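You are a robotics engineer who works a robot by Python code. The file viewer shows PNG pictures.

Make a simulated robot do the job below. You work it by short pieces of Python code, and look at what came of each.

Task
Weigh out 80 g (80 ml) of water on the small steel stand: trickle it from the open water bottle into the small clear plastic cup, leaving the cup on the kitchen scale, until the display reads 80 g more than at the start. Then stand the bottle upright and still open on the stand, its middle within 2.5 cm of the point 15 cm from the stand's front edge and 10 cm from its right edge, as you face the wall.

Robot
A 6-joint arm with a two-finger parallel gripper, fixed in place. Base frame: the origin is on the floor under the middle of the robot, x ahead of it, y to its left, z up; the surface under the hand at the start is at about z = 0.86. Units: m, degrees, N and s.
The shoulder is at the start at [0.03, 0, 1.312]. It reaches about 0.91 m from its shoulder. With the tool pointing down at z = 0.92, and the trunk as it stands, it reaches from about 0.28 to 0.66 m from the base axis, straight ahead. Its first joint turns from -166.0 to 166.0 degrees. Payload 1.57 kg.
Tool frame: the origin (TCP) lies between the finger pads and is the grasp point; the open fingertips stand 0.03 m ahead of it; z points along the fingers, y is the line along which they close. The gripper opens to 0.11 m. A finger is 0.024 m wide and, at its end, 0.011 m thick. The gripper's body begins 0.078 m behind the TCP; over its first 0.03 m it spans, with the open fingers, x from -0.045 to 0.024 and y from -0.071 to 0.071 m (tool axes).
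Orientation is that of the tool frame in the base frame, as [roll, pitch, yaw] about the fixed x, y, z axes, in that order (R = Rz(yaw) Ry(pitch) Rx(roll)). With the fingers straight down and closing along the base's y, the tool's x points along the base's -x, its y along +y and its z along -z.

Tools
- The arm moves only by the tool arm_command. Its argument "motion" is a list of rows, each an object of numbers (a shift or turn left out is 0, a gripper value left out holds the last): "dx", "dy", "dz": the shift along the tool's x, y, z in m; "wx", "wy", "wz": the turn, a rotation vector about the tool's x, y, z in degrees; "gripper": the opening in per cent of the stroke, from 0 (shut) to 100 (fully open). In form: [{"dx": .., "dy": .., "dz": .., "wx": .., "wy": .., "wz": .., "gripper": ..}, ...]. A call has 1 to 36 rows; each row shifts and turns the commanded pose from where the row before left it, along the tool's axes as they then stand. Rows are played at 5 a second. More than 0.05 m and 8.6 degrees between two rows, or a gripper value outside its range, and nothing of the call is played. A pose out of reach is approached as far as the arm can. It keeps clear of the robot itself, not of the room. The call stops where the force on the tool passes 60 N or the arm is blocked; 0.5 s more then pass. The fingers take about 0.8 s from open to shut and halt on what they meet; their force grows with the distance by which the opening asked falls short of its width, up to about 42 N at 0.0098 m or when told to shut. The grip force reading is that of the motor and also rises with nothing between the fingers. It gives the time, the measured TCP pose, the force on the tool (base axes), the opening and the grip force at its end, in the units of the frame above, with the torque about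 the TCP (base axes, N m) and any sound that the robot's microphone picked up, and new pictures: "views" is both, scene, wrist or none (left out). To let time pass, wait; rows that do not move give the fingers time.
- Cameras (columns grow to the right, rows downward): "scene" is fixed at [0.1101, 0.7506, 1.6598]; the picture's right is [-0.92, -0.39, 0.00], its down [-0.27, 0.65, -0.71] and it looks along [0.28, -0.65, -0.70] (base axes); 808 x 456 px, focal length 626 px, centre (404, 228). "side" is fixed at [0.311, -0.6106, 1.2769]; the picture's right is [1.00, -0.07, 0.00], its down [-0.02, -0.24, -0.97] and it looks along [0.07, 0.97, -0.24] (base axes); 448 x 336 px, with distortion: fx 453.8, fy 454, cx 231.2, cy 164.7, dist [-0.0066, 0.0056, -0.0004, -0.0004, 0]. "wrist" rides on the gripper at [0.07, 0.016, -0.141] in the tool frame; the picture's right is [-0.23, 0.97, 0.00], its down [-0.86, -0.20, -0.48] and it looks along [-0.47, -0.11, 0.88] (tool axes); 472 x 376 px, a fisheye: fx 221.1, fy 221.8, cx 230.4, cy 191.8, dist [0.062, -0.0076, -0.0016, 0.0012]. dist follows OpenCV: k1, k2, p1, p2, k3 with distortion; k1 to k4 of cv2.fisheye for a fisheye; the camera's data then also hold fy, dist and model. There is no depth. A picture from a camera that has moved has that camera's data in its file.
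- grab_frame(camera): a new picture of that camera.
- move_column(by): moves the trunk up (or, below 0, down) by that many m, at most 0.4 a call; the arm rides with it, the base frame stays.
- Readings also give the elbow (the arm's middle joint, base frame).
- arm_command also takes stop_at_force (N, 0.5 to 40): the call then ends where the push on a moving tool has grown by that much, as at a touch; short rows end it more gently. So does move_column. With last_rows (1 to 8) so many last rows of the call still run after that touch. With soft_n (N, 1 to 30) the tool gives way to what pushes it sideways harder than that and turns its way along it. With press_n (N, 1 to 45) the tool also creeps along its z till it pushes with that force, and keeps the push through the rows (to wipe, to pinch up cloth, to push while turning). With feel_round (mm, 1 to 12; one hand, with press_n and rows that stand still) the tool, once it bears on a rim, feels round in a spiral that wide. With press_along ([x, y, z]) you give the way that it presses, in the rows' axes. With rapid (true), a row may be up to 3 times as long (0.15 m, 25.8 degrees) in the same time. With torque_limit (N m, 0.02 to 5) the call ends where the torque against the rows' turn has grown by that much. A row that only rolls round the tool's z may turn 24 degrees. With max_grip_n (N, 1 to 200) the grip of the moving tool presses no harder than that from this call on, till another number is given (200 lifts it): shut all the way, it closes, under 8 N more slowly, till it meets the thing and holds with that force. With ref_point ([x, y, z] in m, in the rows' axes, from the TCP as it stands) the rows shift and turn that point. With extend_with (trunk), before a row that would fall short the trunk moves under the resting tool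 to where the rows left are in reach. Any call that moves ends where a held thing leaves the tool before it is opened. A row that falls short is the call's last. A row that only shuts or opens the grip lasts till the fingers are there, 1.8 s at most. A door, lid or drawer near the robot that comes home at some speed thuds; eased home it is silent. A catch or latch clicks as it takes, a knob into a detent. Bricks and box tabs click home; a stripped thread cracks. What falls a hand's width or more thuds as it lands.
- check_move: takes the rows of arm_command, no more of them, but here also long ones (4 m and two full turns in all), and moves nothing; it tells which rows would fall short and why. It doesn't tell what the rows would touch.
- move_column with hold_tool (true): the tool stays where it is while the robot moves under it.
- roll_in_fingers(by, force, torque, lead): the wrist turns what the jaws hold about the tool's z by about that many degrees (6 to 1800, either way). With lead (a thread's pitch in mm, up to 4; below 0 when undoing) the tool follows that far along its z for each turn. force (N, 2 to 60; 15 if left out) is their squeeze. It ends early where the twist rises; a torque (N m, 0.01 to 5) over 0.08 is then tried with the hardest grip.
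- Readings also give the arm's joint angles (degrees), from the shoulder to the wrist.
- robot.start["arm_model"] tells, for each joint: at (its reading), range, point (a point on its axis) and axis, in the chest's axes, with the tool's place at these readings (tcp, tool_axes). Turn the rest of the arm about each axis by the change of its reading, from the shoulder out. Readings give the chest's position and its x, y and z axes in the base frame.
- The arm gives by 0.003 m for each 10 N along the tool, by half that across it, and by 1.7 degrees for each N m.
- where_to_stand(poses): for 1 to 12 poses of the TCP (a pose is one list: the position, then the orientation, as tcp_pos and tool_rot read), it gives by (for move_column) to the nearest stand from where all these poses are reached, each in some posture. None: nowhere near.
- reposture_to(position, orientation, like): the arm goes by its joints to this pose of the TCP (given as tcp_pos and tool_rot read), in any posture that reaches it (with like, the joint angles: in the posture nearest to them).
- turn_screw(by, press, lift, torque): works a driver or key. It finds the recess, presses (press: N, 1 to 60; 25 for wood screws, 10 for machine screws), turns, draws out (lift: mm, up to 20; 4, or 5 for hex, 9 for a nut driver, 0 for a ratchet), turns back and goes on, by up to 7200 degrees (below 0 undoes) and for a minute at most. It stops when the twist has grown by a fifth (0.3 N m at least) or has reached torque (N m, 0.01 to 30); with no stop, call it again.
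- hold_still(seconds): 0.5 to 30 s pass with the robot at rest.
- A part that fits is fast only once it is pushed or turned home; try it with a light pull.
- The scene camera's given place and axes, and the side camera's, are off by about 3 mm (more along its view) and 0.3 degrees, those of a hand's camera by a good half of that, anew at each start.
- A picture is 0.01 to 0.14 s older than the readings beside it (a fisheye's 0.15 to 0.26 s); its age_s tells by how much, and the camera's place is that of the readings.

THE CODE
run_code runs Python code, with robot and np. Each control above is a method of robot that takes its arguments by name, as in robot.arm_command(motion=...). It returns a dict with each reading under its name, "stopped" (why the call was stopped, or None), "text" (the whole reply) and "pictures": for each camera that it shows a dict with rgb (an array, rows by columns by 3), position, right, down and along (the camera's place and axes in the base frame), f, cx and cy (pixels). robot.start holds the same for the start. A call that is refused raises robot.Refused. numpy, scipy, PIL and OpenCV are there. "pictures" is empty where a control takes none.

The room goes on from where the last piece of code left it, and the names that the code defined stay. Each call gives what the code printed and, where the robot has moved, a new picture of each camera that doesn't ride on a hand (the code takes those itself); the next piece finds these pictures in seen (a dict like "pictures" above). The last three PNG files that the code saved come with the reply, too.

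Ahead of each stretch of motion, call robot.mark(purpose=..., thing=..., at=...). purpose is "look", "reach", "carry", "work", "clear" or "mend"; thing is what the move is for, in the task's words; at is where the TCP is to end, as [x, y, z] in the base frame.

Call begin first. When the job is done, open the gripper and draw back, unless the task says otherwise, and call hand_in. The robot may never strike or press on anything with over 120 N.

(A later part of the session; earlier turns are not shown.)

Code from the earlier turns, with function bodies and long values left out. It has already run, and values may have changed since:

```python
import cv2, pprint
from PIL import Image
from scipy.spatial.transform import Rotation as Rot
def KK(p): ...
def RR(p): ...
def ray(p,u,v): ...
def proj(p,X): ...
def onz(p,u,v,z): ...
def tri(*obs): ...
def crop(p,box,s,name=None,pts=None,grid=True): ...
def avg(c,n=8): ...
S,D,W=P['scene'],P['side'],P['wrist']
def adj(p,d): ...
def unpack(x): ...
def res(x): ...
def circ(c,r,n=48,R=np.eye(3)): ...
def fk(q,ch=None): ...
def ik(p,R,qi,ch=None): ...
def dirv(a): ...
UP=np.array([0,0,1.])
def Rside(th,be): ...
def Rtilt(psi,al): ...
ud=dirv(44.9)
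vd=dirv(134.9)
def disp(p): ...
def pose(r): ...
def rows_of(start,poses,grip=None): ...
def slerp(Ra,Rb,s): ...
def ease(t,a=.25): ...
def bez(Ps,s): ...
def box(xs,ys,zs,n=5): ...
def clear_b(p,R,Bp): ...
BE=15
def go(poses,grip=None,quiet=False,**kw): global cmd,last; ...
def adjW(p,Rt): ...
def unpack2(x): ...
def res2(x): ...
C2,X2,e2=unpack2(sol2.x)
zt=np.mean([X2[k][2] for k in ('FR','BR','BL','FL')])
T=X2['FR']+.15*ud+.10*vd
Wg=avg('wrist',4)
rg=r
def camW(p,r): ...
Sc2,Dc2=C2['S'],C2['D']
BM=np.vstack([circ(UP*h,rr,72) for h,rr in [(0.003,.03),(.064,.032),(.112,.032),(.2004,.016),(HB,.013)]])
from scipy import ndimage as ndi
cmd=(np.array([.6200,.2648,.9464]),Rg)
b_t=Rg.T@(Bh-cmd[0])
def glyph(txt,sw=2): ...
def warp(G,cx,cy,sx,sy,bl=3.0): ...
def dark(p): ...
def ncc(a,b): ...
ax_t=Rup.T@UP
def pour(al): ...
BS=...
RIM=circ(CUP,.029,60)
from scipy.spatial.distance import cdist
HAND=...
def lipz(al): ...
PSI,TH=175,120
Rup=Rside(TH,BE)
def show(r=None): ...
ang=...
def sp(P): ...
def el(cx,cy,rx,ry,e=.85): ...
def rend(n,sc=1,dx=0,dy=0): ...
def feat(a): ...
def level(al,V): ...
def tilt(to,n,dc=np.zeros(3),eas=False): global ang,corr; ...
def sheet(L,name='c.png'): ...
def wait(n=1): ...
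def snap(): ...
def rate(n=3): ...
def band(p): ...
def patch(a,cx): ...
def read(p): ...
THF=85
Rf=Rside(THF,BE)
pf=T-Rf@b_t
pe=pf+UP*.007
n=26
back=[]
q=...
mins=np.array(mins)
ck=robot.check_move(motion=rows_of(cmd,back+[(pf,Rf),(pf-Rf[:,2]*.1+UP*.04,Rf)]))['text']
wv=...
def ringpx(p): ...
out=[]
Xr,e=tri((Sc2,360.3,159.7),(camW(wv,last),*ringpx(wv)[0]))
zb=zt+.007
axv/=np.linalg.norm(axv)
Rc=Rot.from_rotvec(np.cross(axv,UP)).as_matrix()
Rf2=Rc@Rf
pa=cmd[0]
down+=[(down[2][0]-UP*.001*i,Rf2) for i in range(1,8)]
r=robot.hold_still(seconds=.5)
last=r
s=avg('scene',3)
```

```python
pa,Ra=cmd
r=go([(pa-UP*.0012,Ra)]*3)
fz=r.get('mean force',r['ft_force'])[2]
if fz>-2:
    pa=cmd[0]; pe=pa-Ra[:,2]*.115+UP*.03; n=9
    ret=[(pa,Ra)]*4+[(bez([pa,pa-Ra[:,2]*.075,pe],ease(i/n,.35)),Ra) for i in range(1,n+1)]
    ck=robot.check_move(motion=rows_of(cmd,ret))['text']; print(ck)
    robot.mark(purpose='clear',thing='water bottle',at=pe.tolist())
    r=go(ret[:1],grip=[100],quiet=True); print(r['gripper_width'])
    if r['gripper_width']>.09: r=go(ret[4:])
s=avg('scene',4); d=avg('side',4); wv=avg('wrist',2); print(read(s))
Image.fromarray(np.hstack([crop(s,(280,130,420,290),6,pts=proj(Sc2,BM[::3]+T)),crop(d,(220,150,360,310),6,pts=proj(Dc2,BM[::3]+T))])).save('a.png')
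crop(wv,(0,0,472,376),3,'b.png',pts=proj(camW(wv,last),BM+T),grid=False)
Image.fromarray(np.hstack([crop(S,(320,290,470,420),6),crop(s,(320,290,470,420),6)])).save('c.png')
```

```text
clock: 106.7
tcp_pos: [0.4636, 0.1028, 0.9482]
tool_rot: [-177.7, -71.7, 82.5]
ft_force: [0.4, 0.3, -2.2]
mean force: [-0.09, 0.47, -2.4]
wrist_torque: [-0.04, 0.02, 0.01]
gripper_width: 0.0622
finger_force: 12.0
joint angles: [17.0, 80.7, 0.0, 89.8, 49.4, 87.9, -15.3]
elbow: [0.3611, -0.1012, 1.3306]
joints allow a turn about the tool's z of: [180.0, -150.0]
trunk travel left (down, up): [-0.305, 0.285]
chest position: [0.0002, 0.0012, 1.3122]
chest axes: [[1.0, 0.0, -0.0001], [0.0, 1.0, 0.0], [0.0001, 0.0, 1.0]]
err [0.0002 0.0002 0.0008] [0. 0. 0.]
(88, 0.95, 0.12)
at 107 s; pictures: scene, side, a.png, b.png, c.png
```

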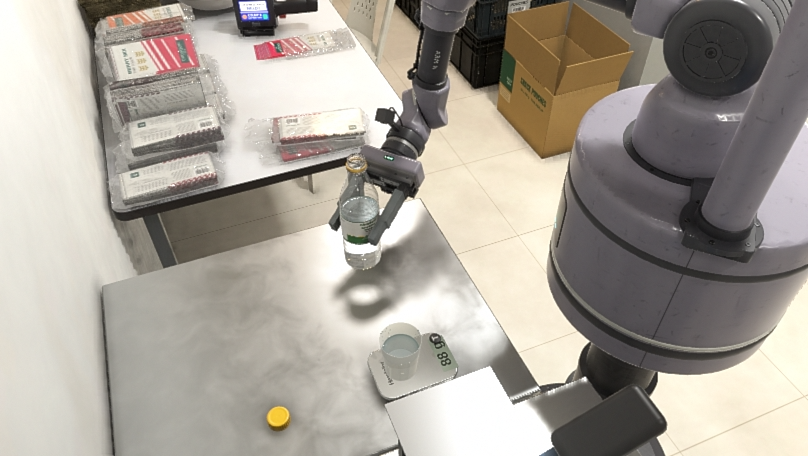

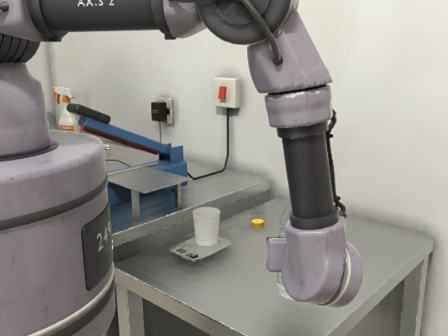

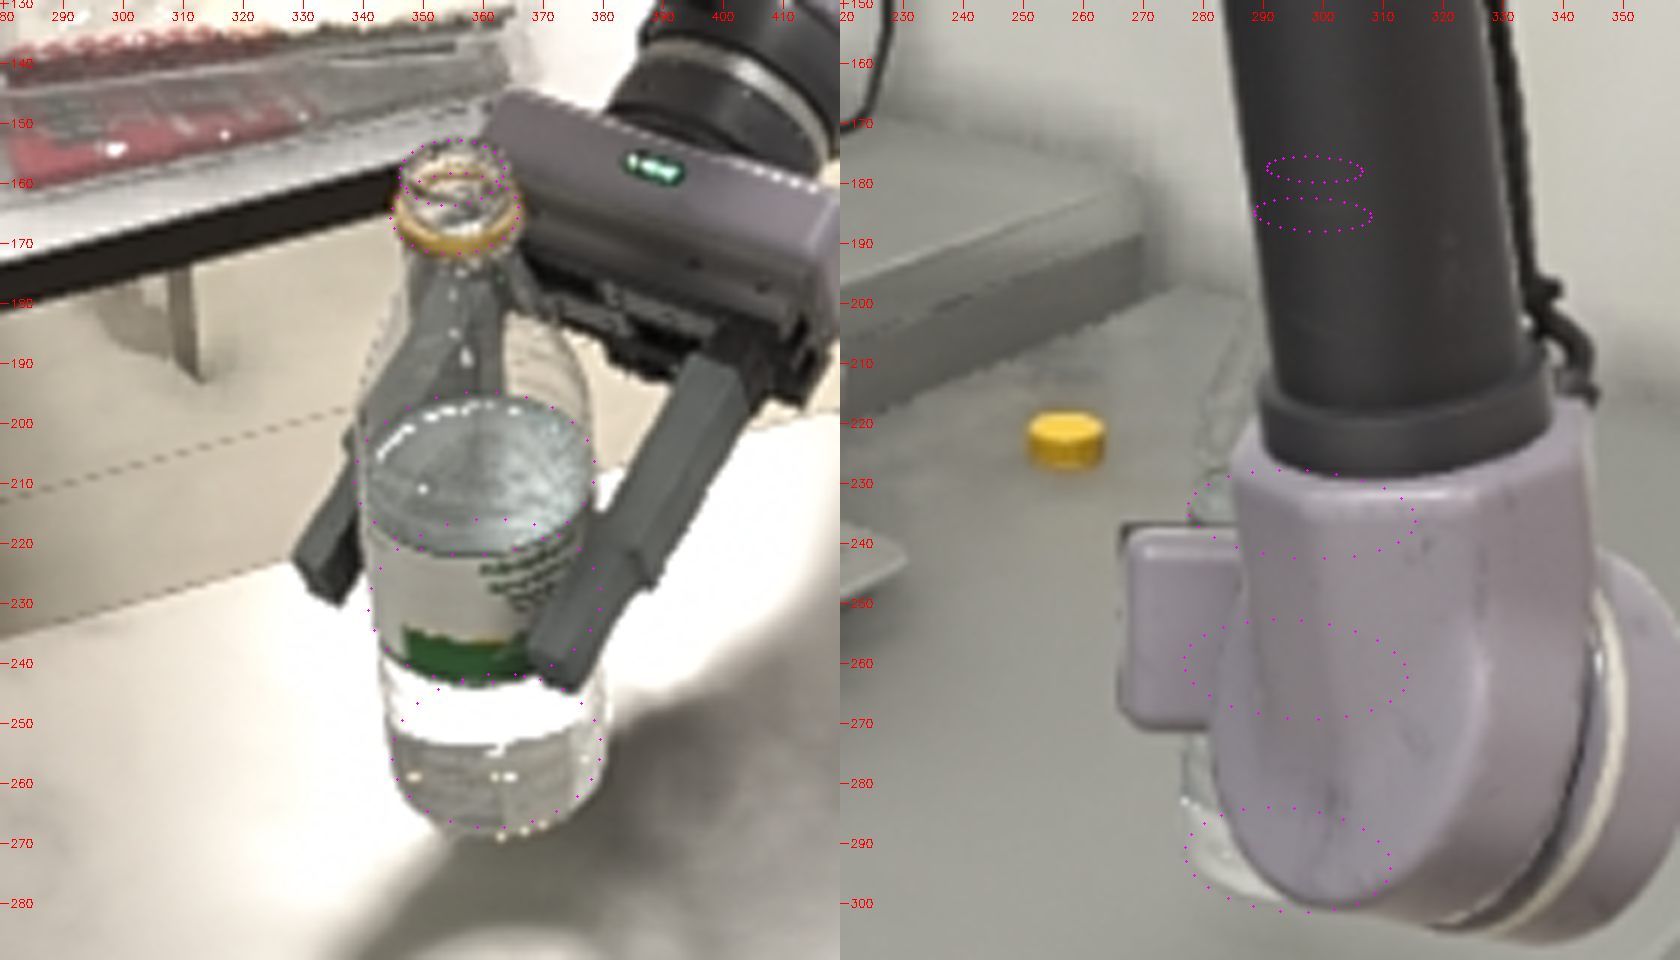

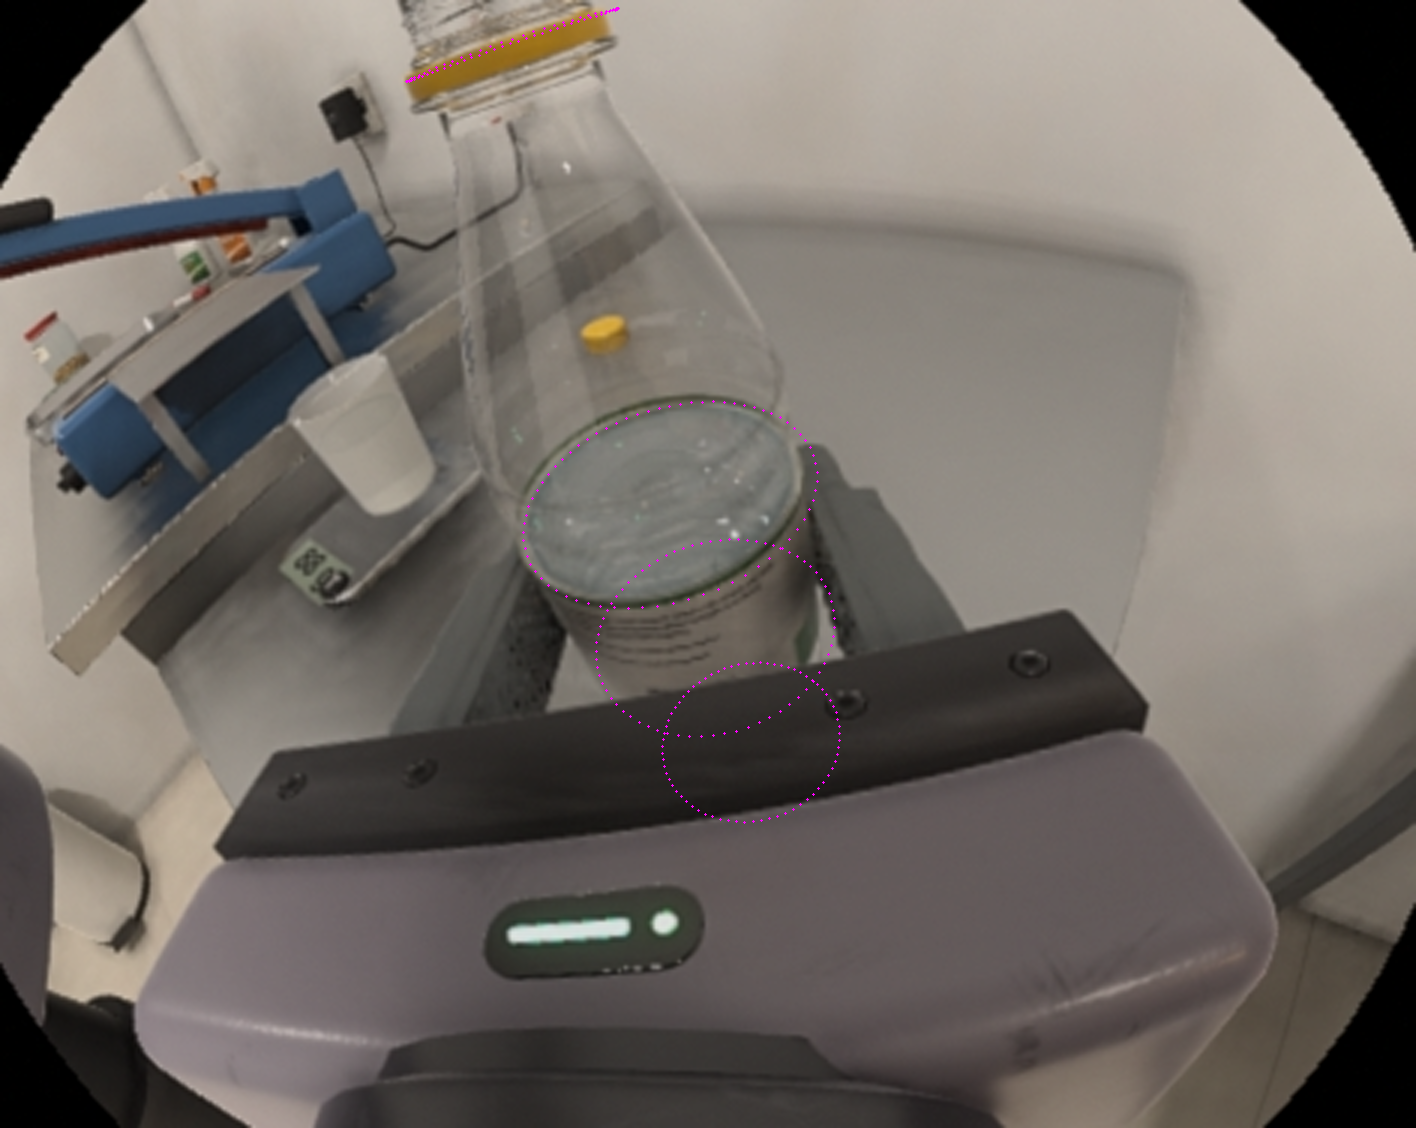

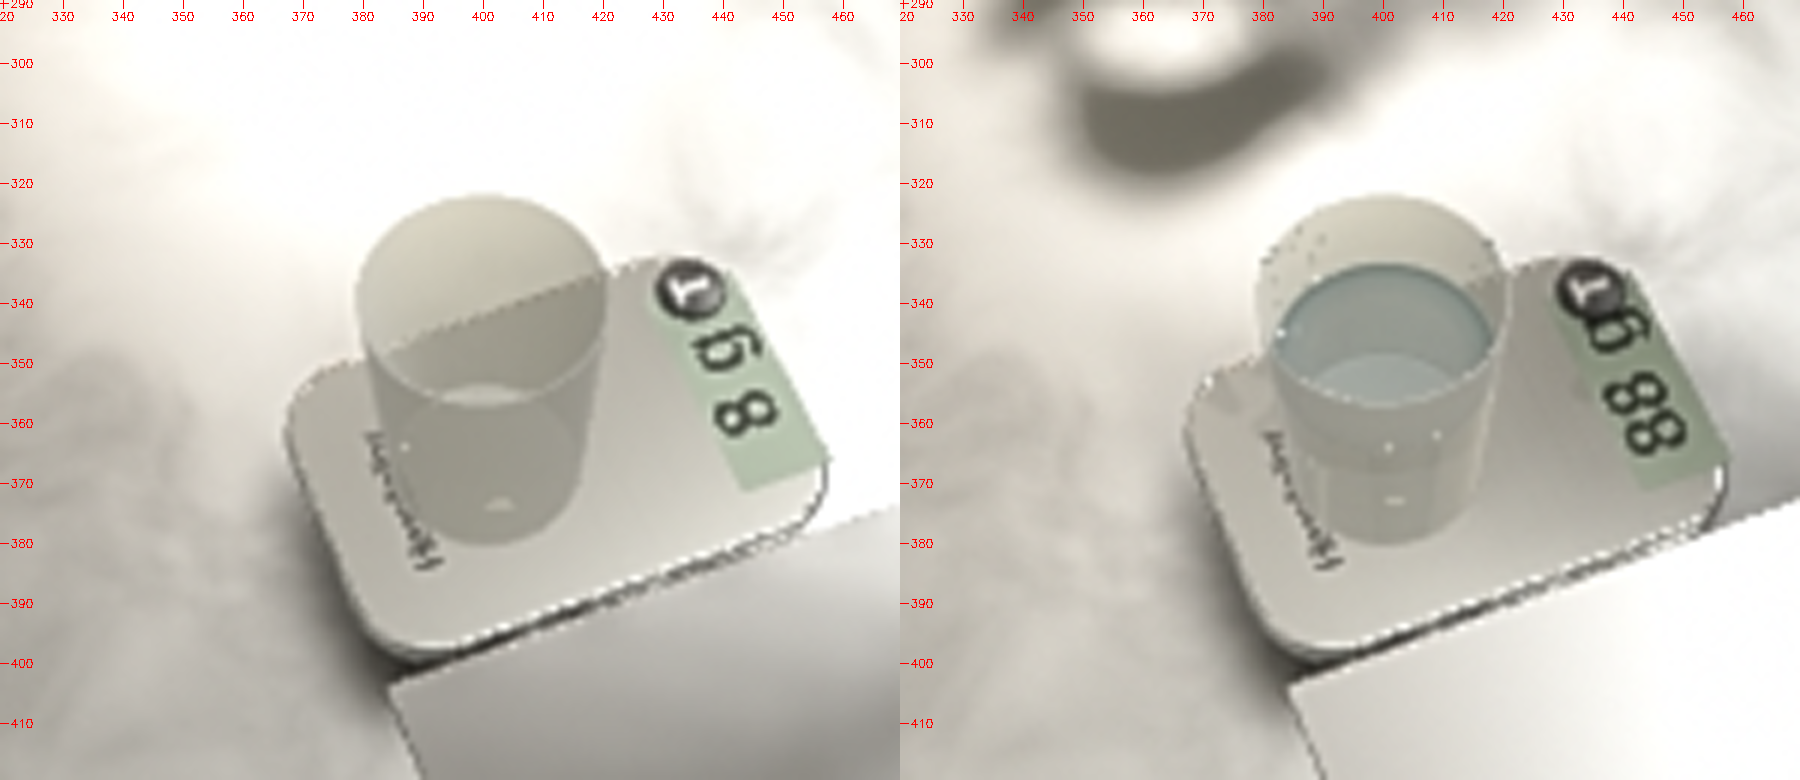

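```python
pa,Ra=cmd; pa=pa-UP*.0012; pe=pa-Ra[:,2]*.115+UP*.03; n=9
ret=[(bez([pa,pa-Ra[:,2]*.075,pe],ease(i/n,.35)),Ra) for i in range(1,n+1)]
ck=robot.check_move(motion=rows_of(cmd,ret))['text']; print(ck)
r=go([(pa,Ra)]*2,quiet=True); print(r['ft_force'])
robot.mark(purpose='clear',thing='water bottle',at=pe.tolist())
r=go([(pa,Ra)],grip=[100],quiet=True); print(r['text'])
if r['gripper_width']>.09 and 'every row' in ck: r=go(ret)
s=avg('scene',4); d=avg('side',4); wv=avg('wrist',2); print(read(s))
crop(s,(300,130,480,410),4,'a.png',pts=proj(Sc2,BM[::3]+T))
crop(wv,(0,0,472,376),3,'b.png',pts=proj(camW(wv,last),BM+T),grid=False)
```

```text
every row is in reach
[-1.0, 0.8, 5.1]
clock: 109.0
tcp_pos: [0.4635, 0.1031, 0.9481]
tool_rot: [-178.0, -71.4, 82.8]
ft_force: [0.7, 0.4, 0.4]
mean force: [-0.32, 0.28, 0.05]
wrist_torque: [-0.01, 0.0, 0.0]
gripper_width: 0.1099
finger_force: 0.1
joint angles: [16.9, 80.6, 0.0, 89.9, 49.6, 87.7, -15.3]
elbow: [0.3604, -0.0995, 1.3333]
joints allow a turn about the tool's z of: [180.0, -150.0]
trunk travel left (down, up): [-0.305, 0.285]
chest position: [0.0001, 0.0011, 1.3122]
chest axes: [[1.0, 0.0, 0.0], [0.0, 1.0, 0.0], [0.0, 0.0, 1.0]]
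clock: 111.2
tcp_pos: [0.4535, -0.006, 1.0112]
tool_rot: [-178.0, -71.4, 82.8]
ft_force: [-0.4, -0.8, 0.4]
wrist_torque: [0.01, 0.03, 0.01]
gripper_width: 0.1099
finger_force: 0.0
joint angles: [30.3, 72.5, 0.0, 90.3, 32.1, 95.1, -12.2]
elbow: [0.3226, -0.1712, 1.3795]
joints allow a turn about the tool's z of: [180.0, -160.0]
trunk travel left (down, up): [-0.305, 0.285]
chest position: [0.0001, 0.0011, 1.3122]
chest axes: [[1.0, 0.0, 0.0], [0.0, 1.0, 0.0], [0.0, 0.0, 1.0]]
err [-0.0002  0.0002 -0.0011] [-0.3097 -0.0558  0.0154]
(88, 0.95, 0.12)
at 111 s; pictures: scene, side, a.png, b.png
```

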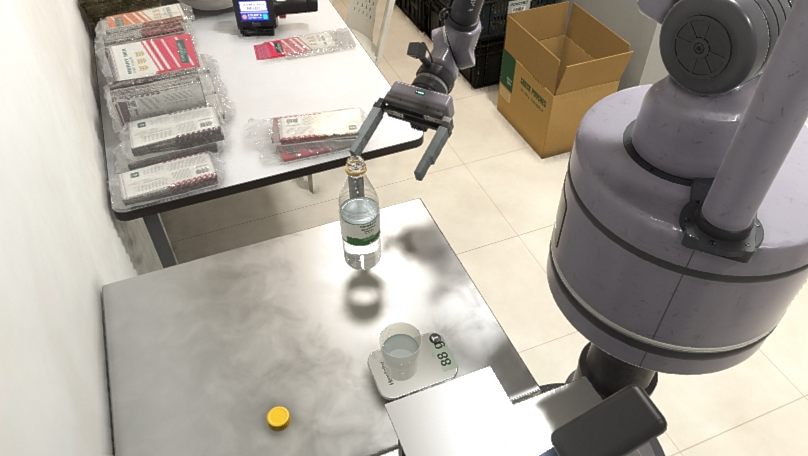

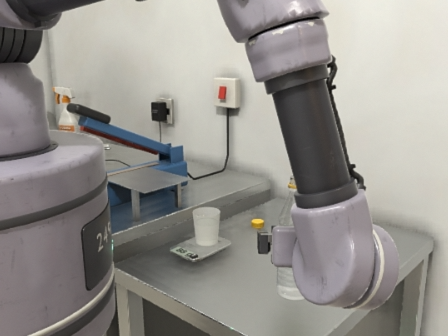

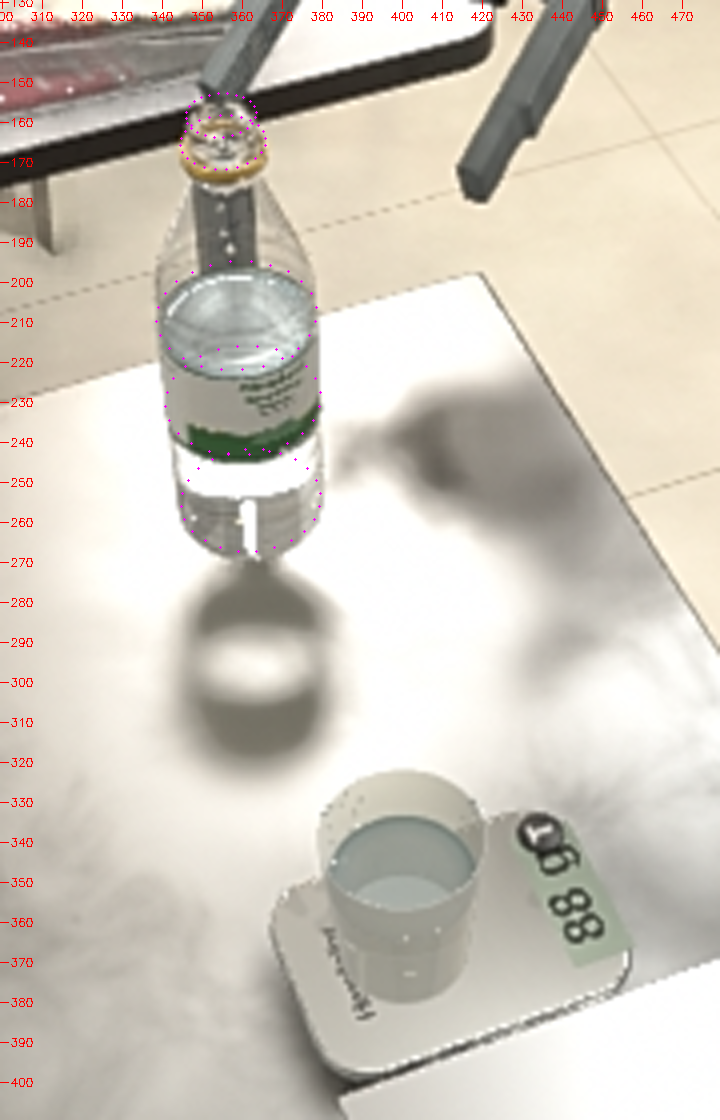

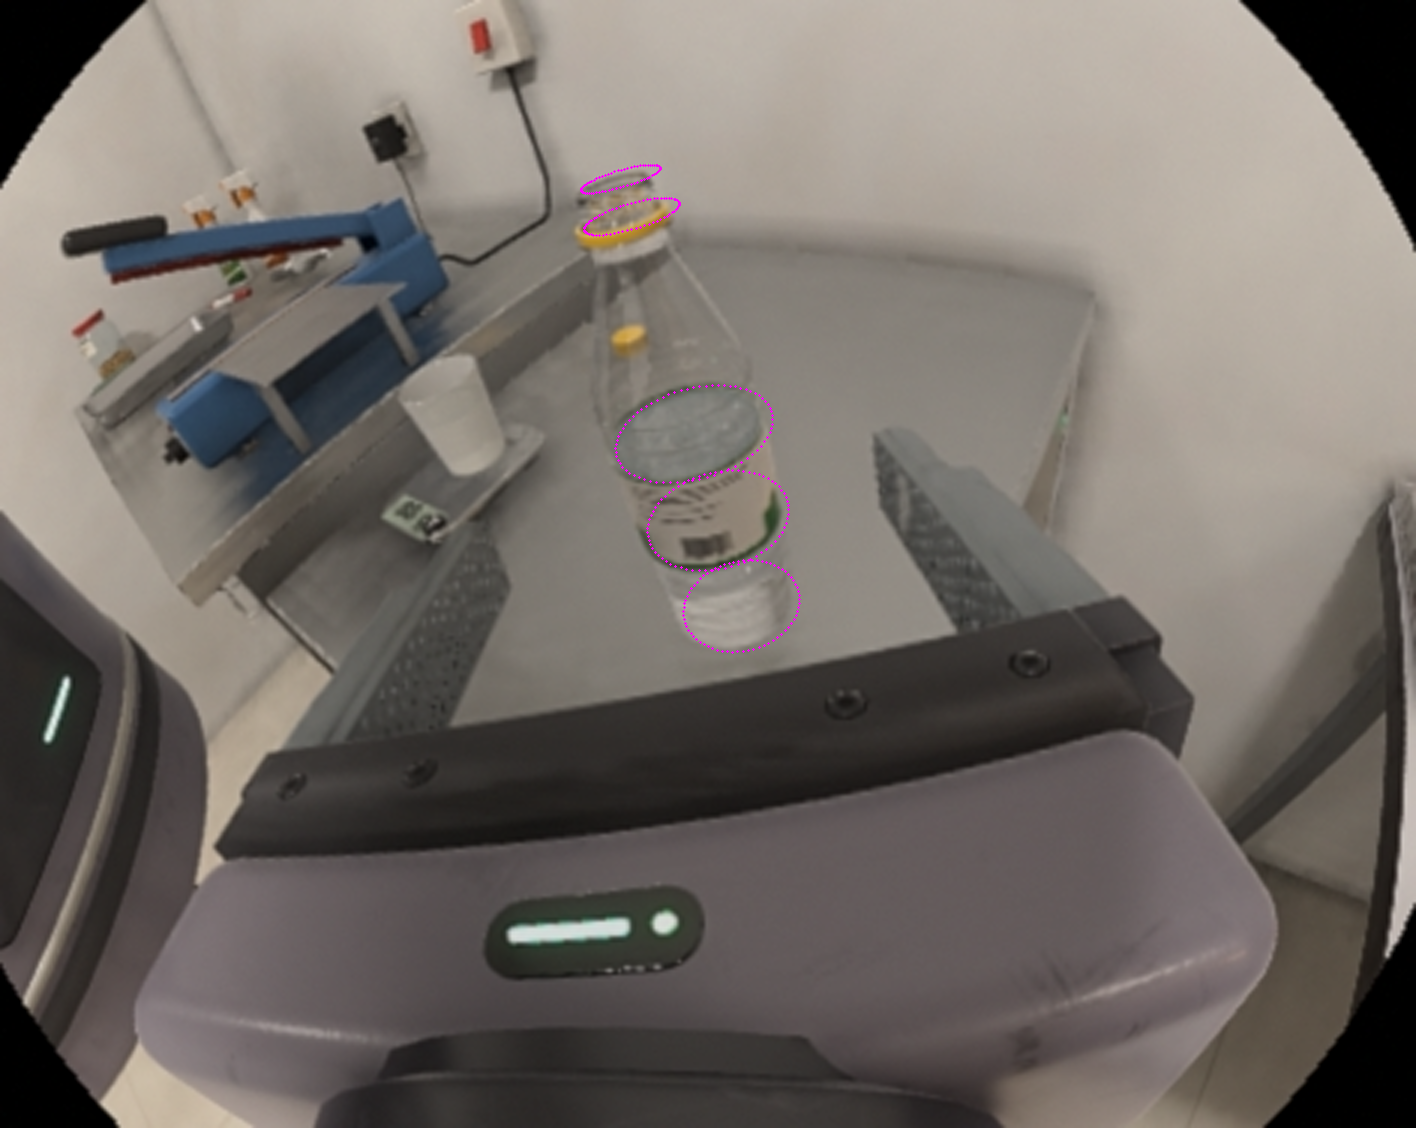

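```python
Xr,e=tri((Sc2,355.2,167.7),(camW(wv,last),208,75)); print(Xr,e,'from front',(Xr-X2['FR'])@ud,'from right',(Xr-X2['FR'])@vd)
```

```text
[0.464  0.1036 1.0571] [0.0011, 0.0011] from front 0.15045896701961686 from right 0.10323207731308487
at 111 s; pictures: none, as the robot has not moved
```

Request:
hand_in()

```text
Handed in.
```

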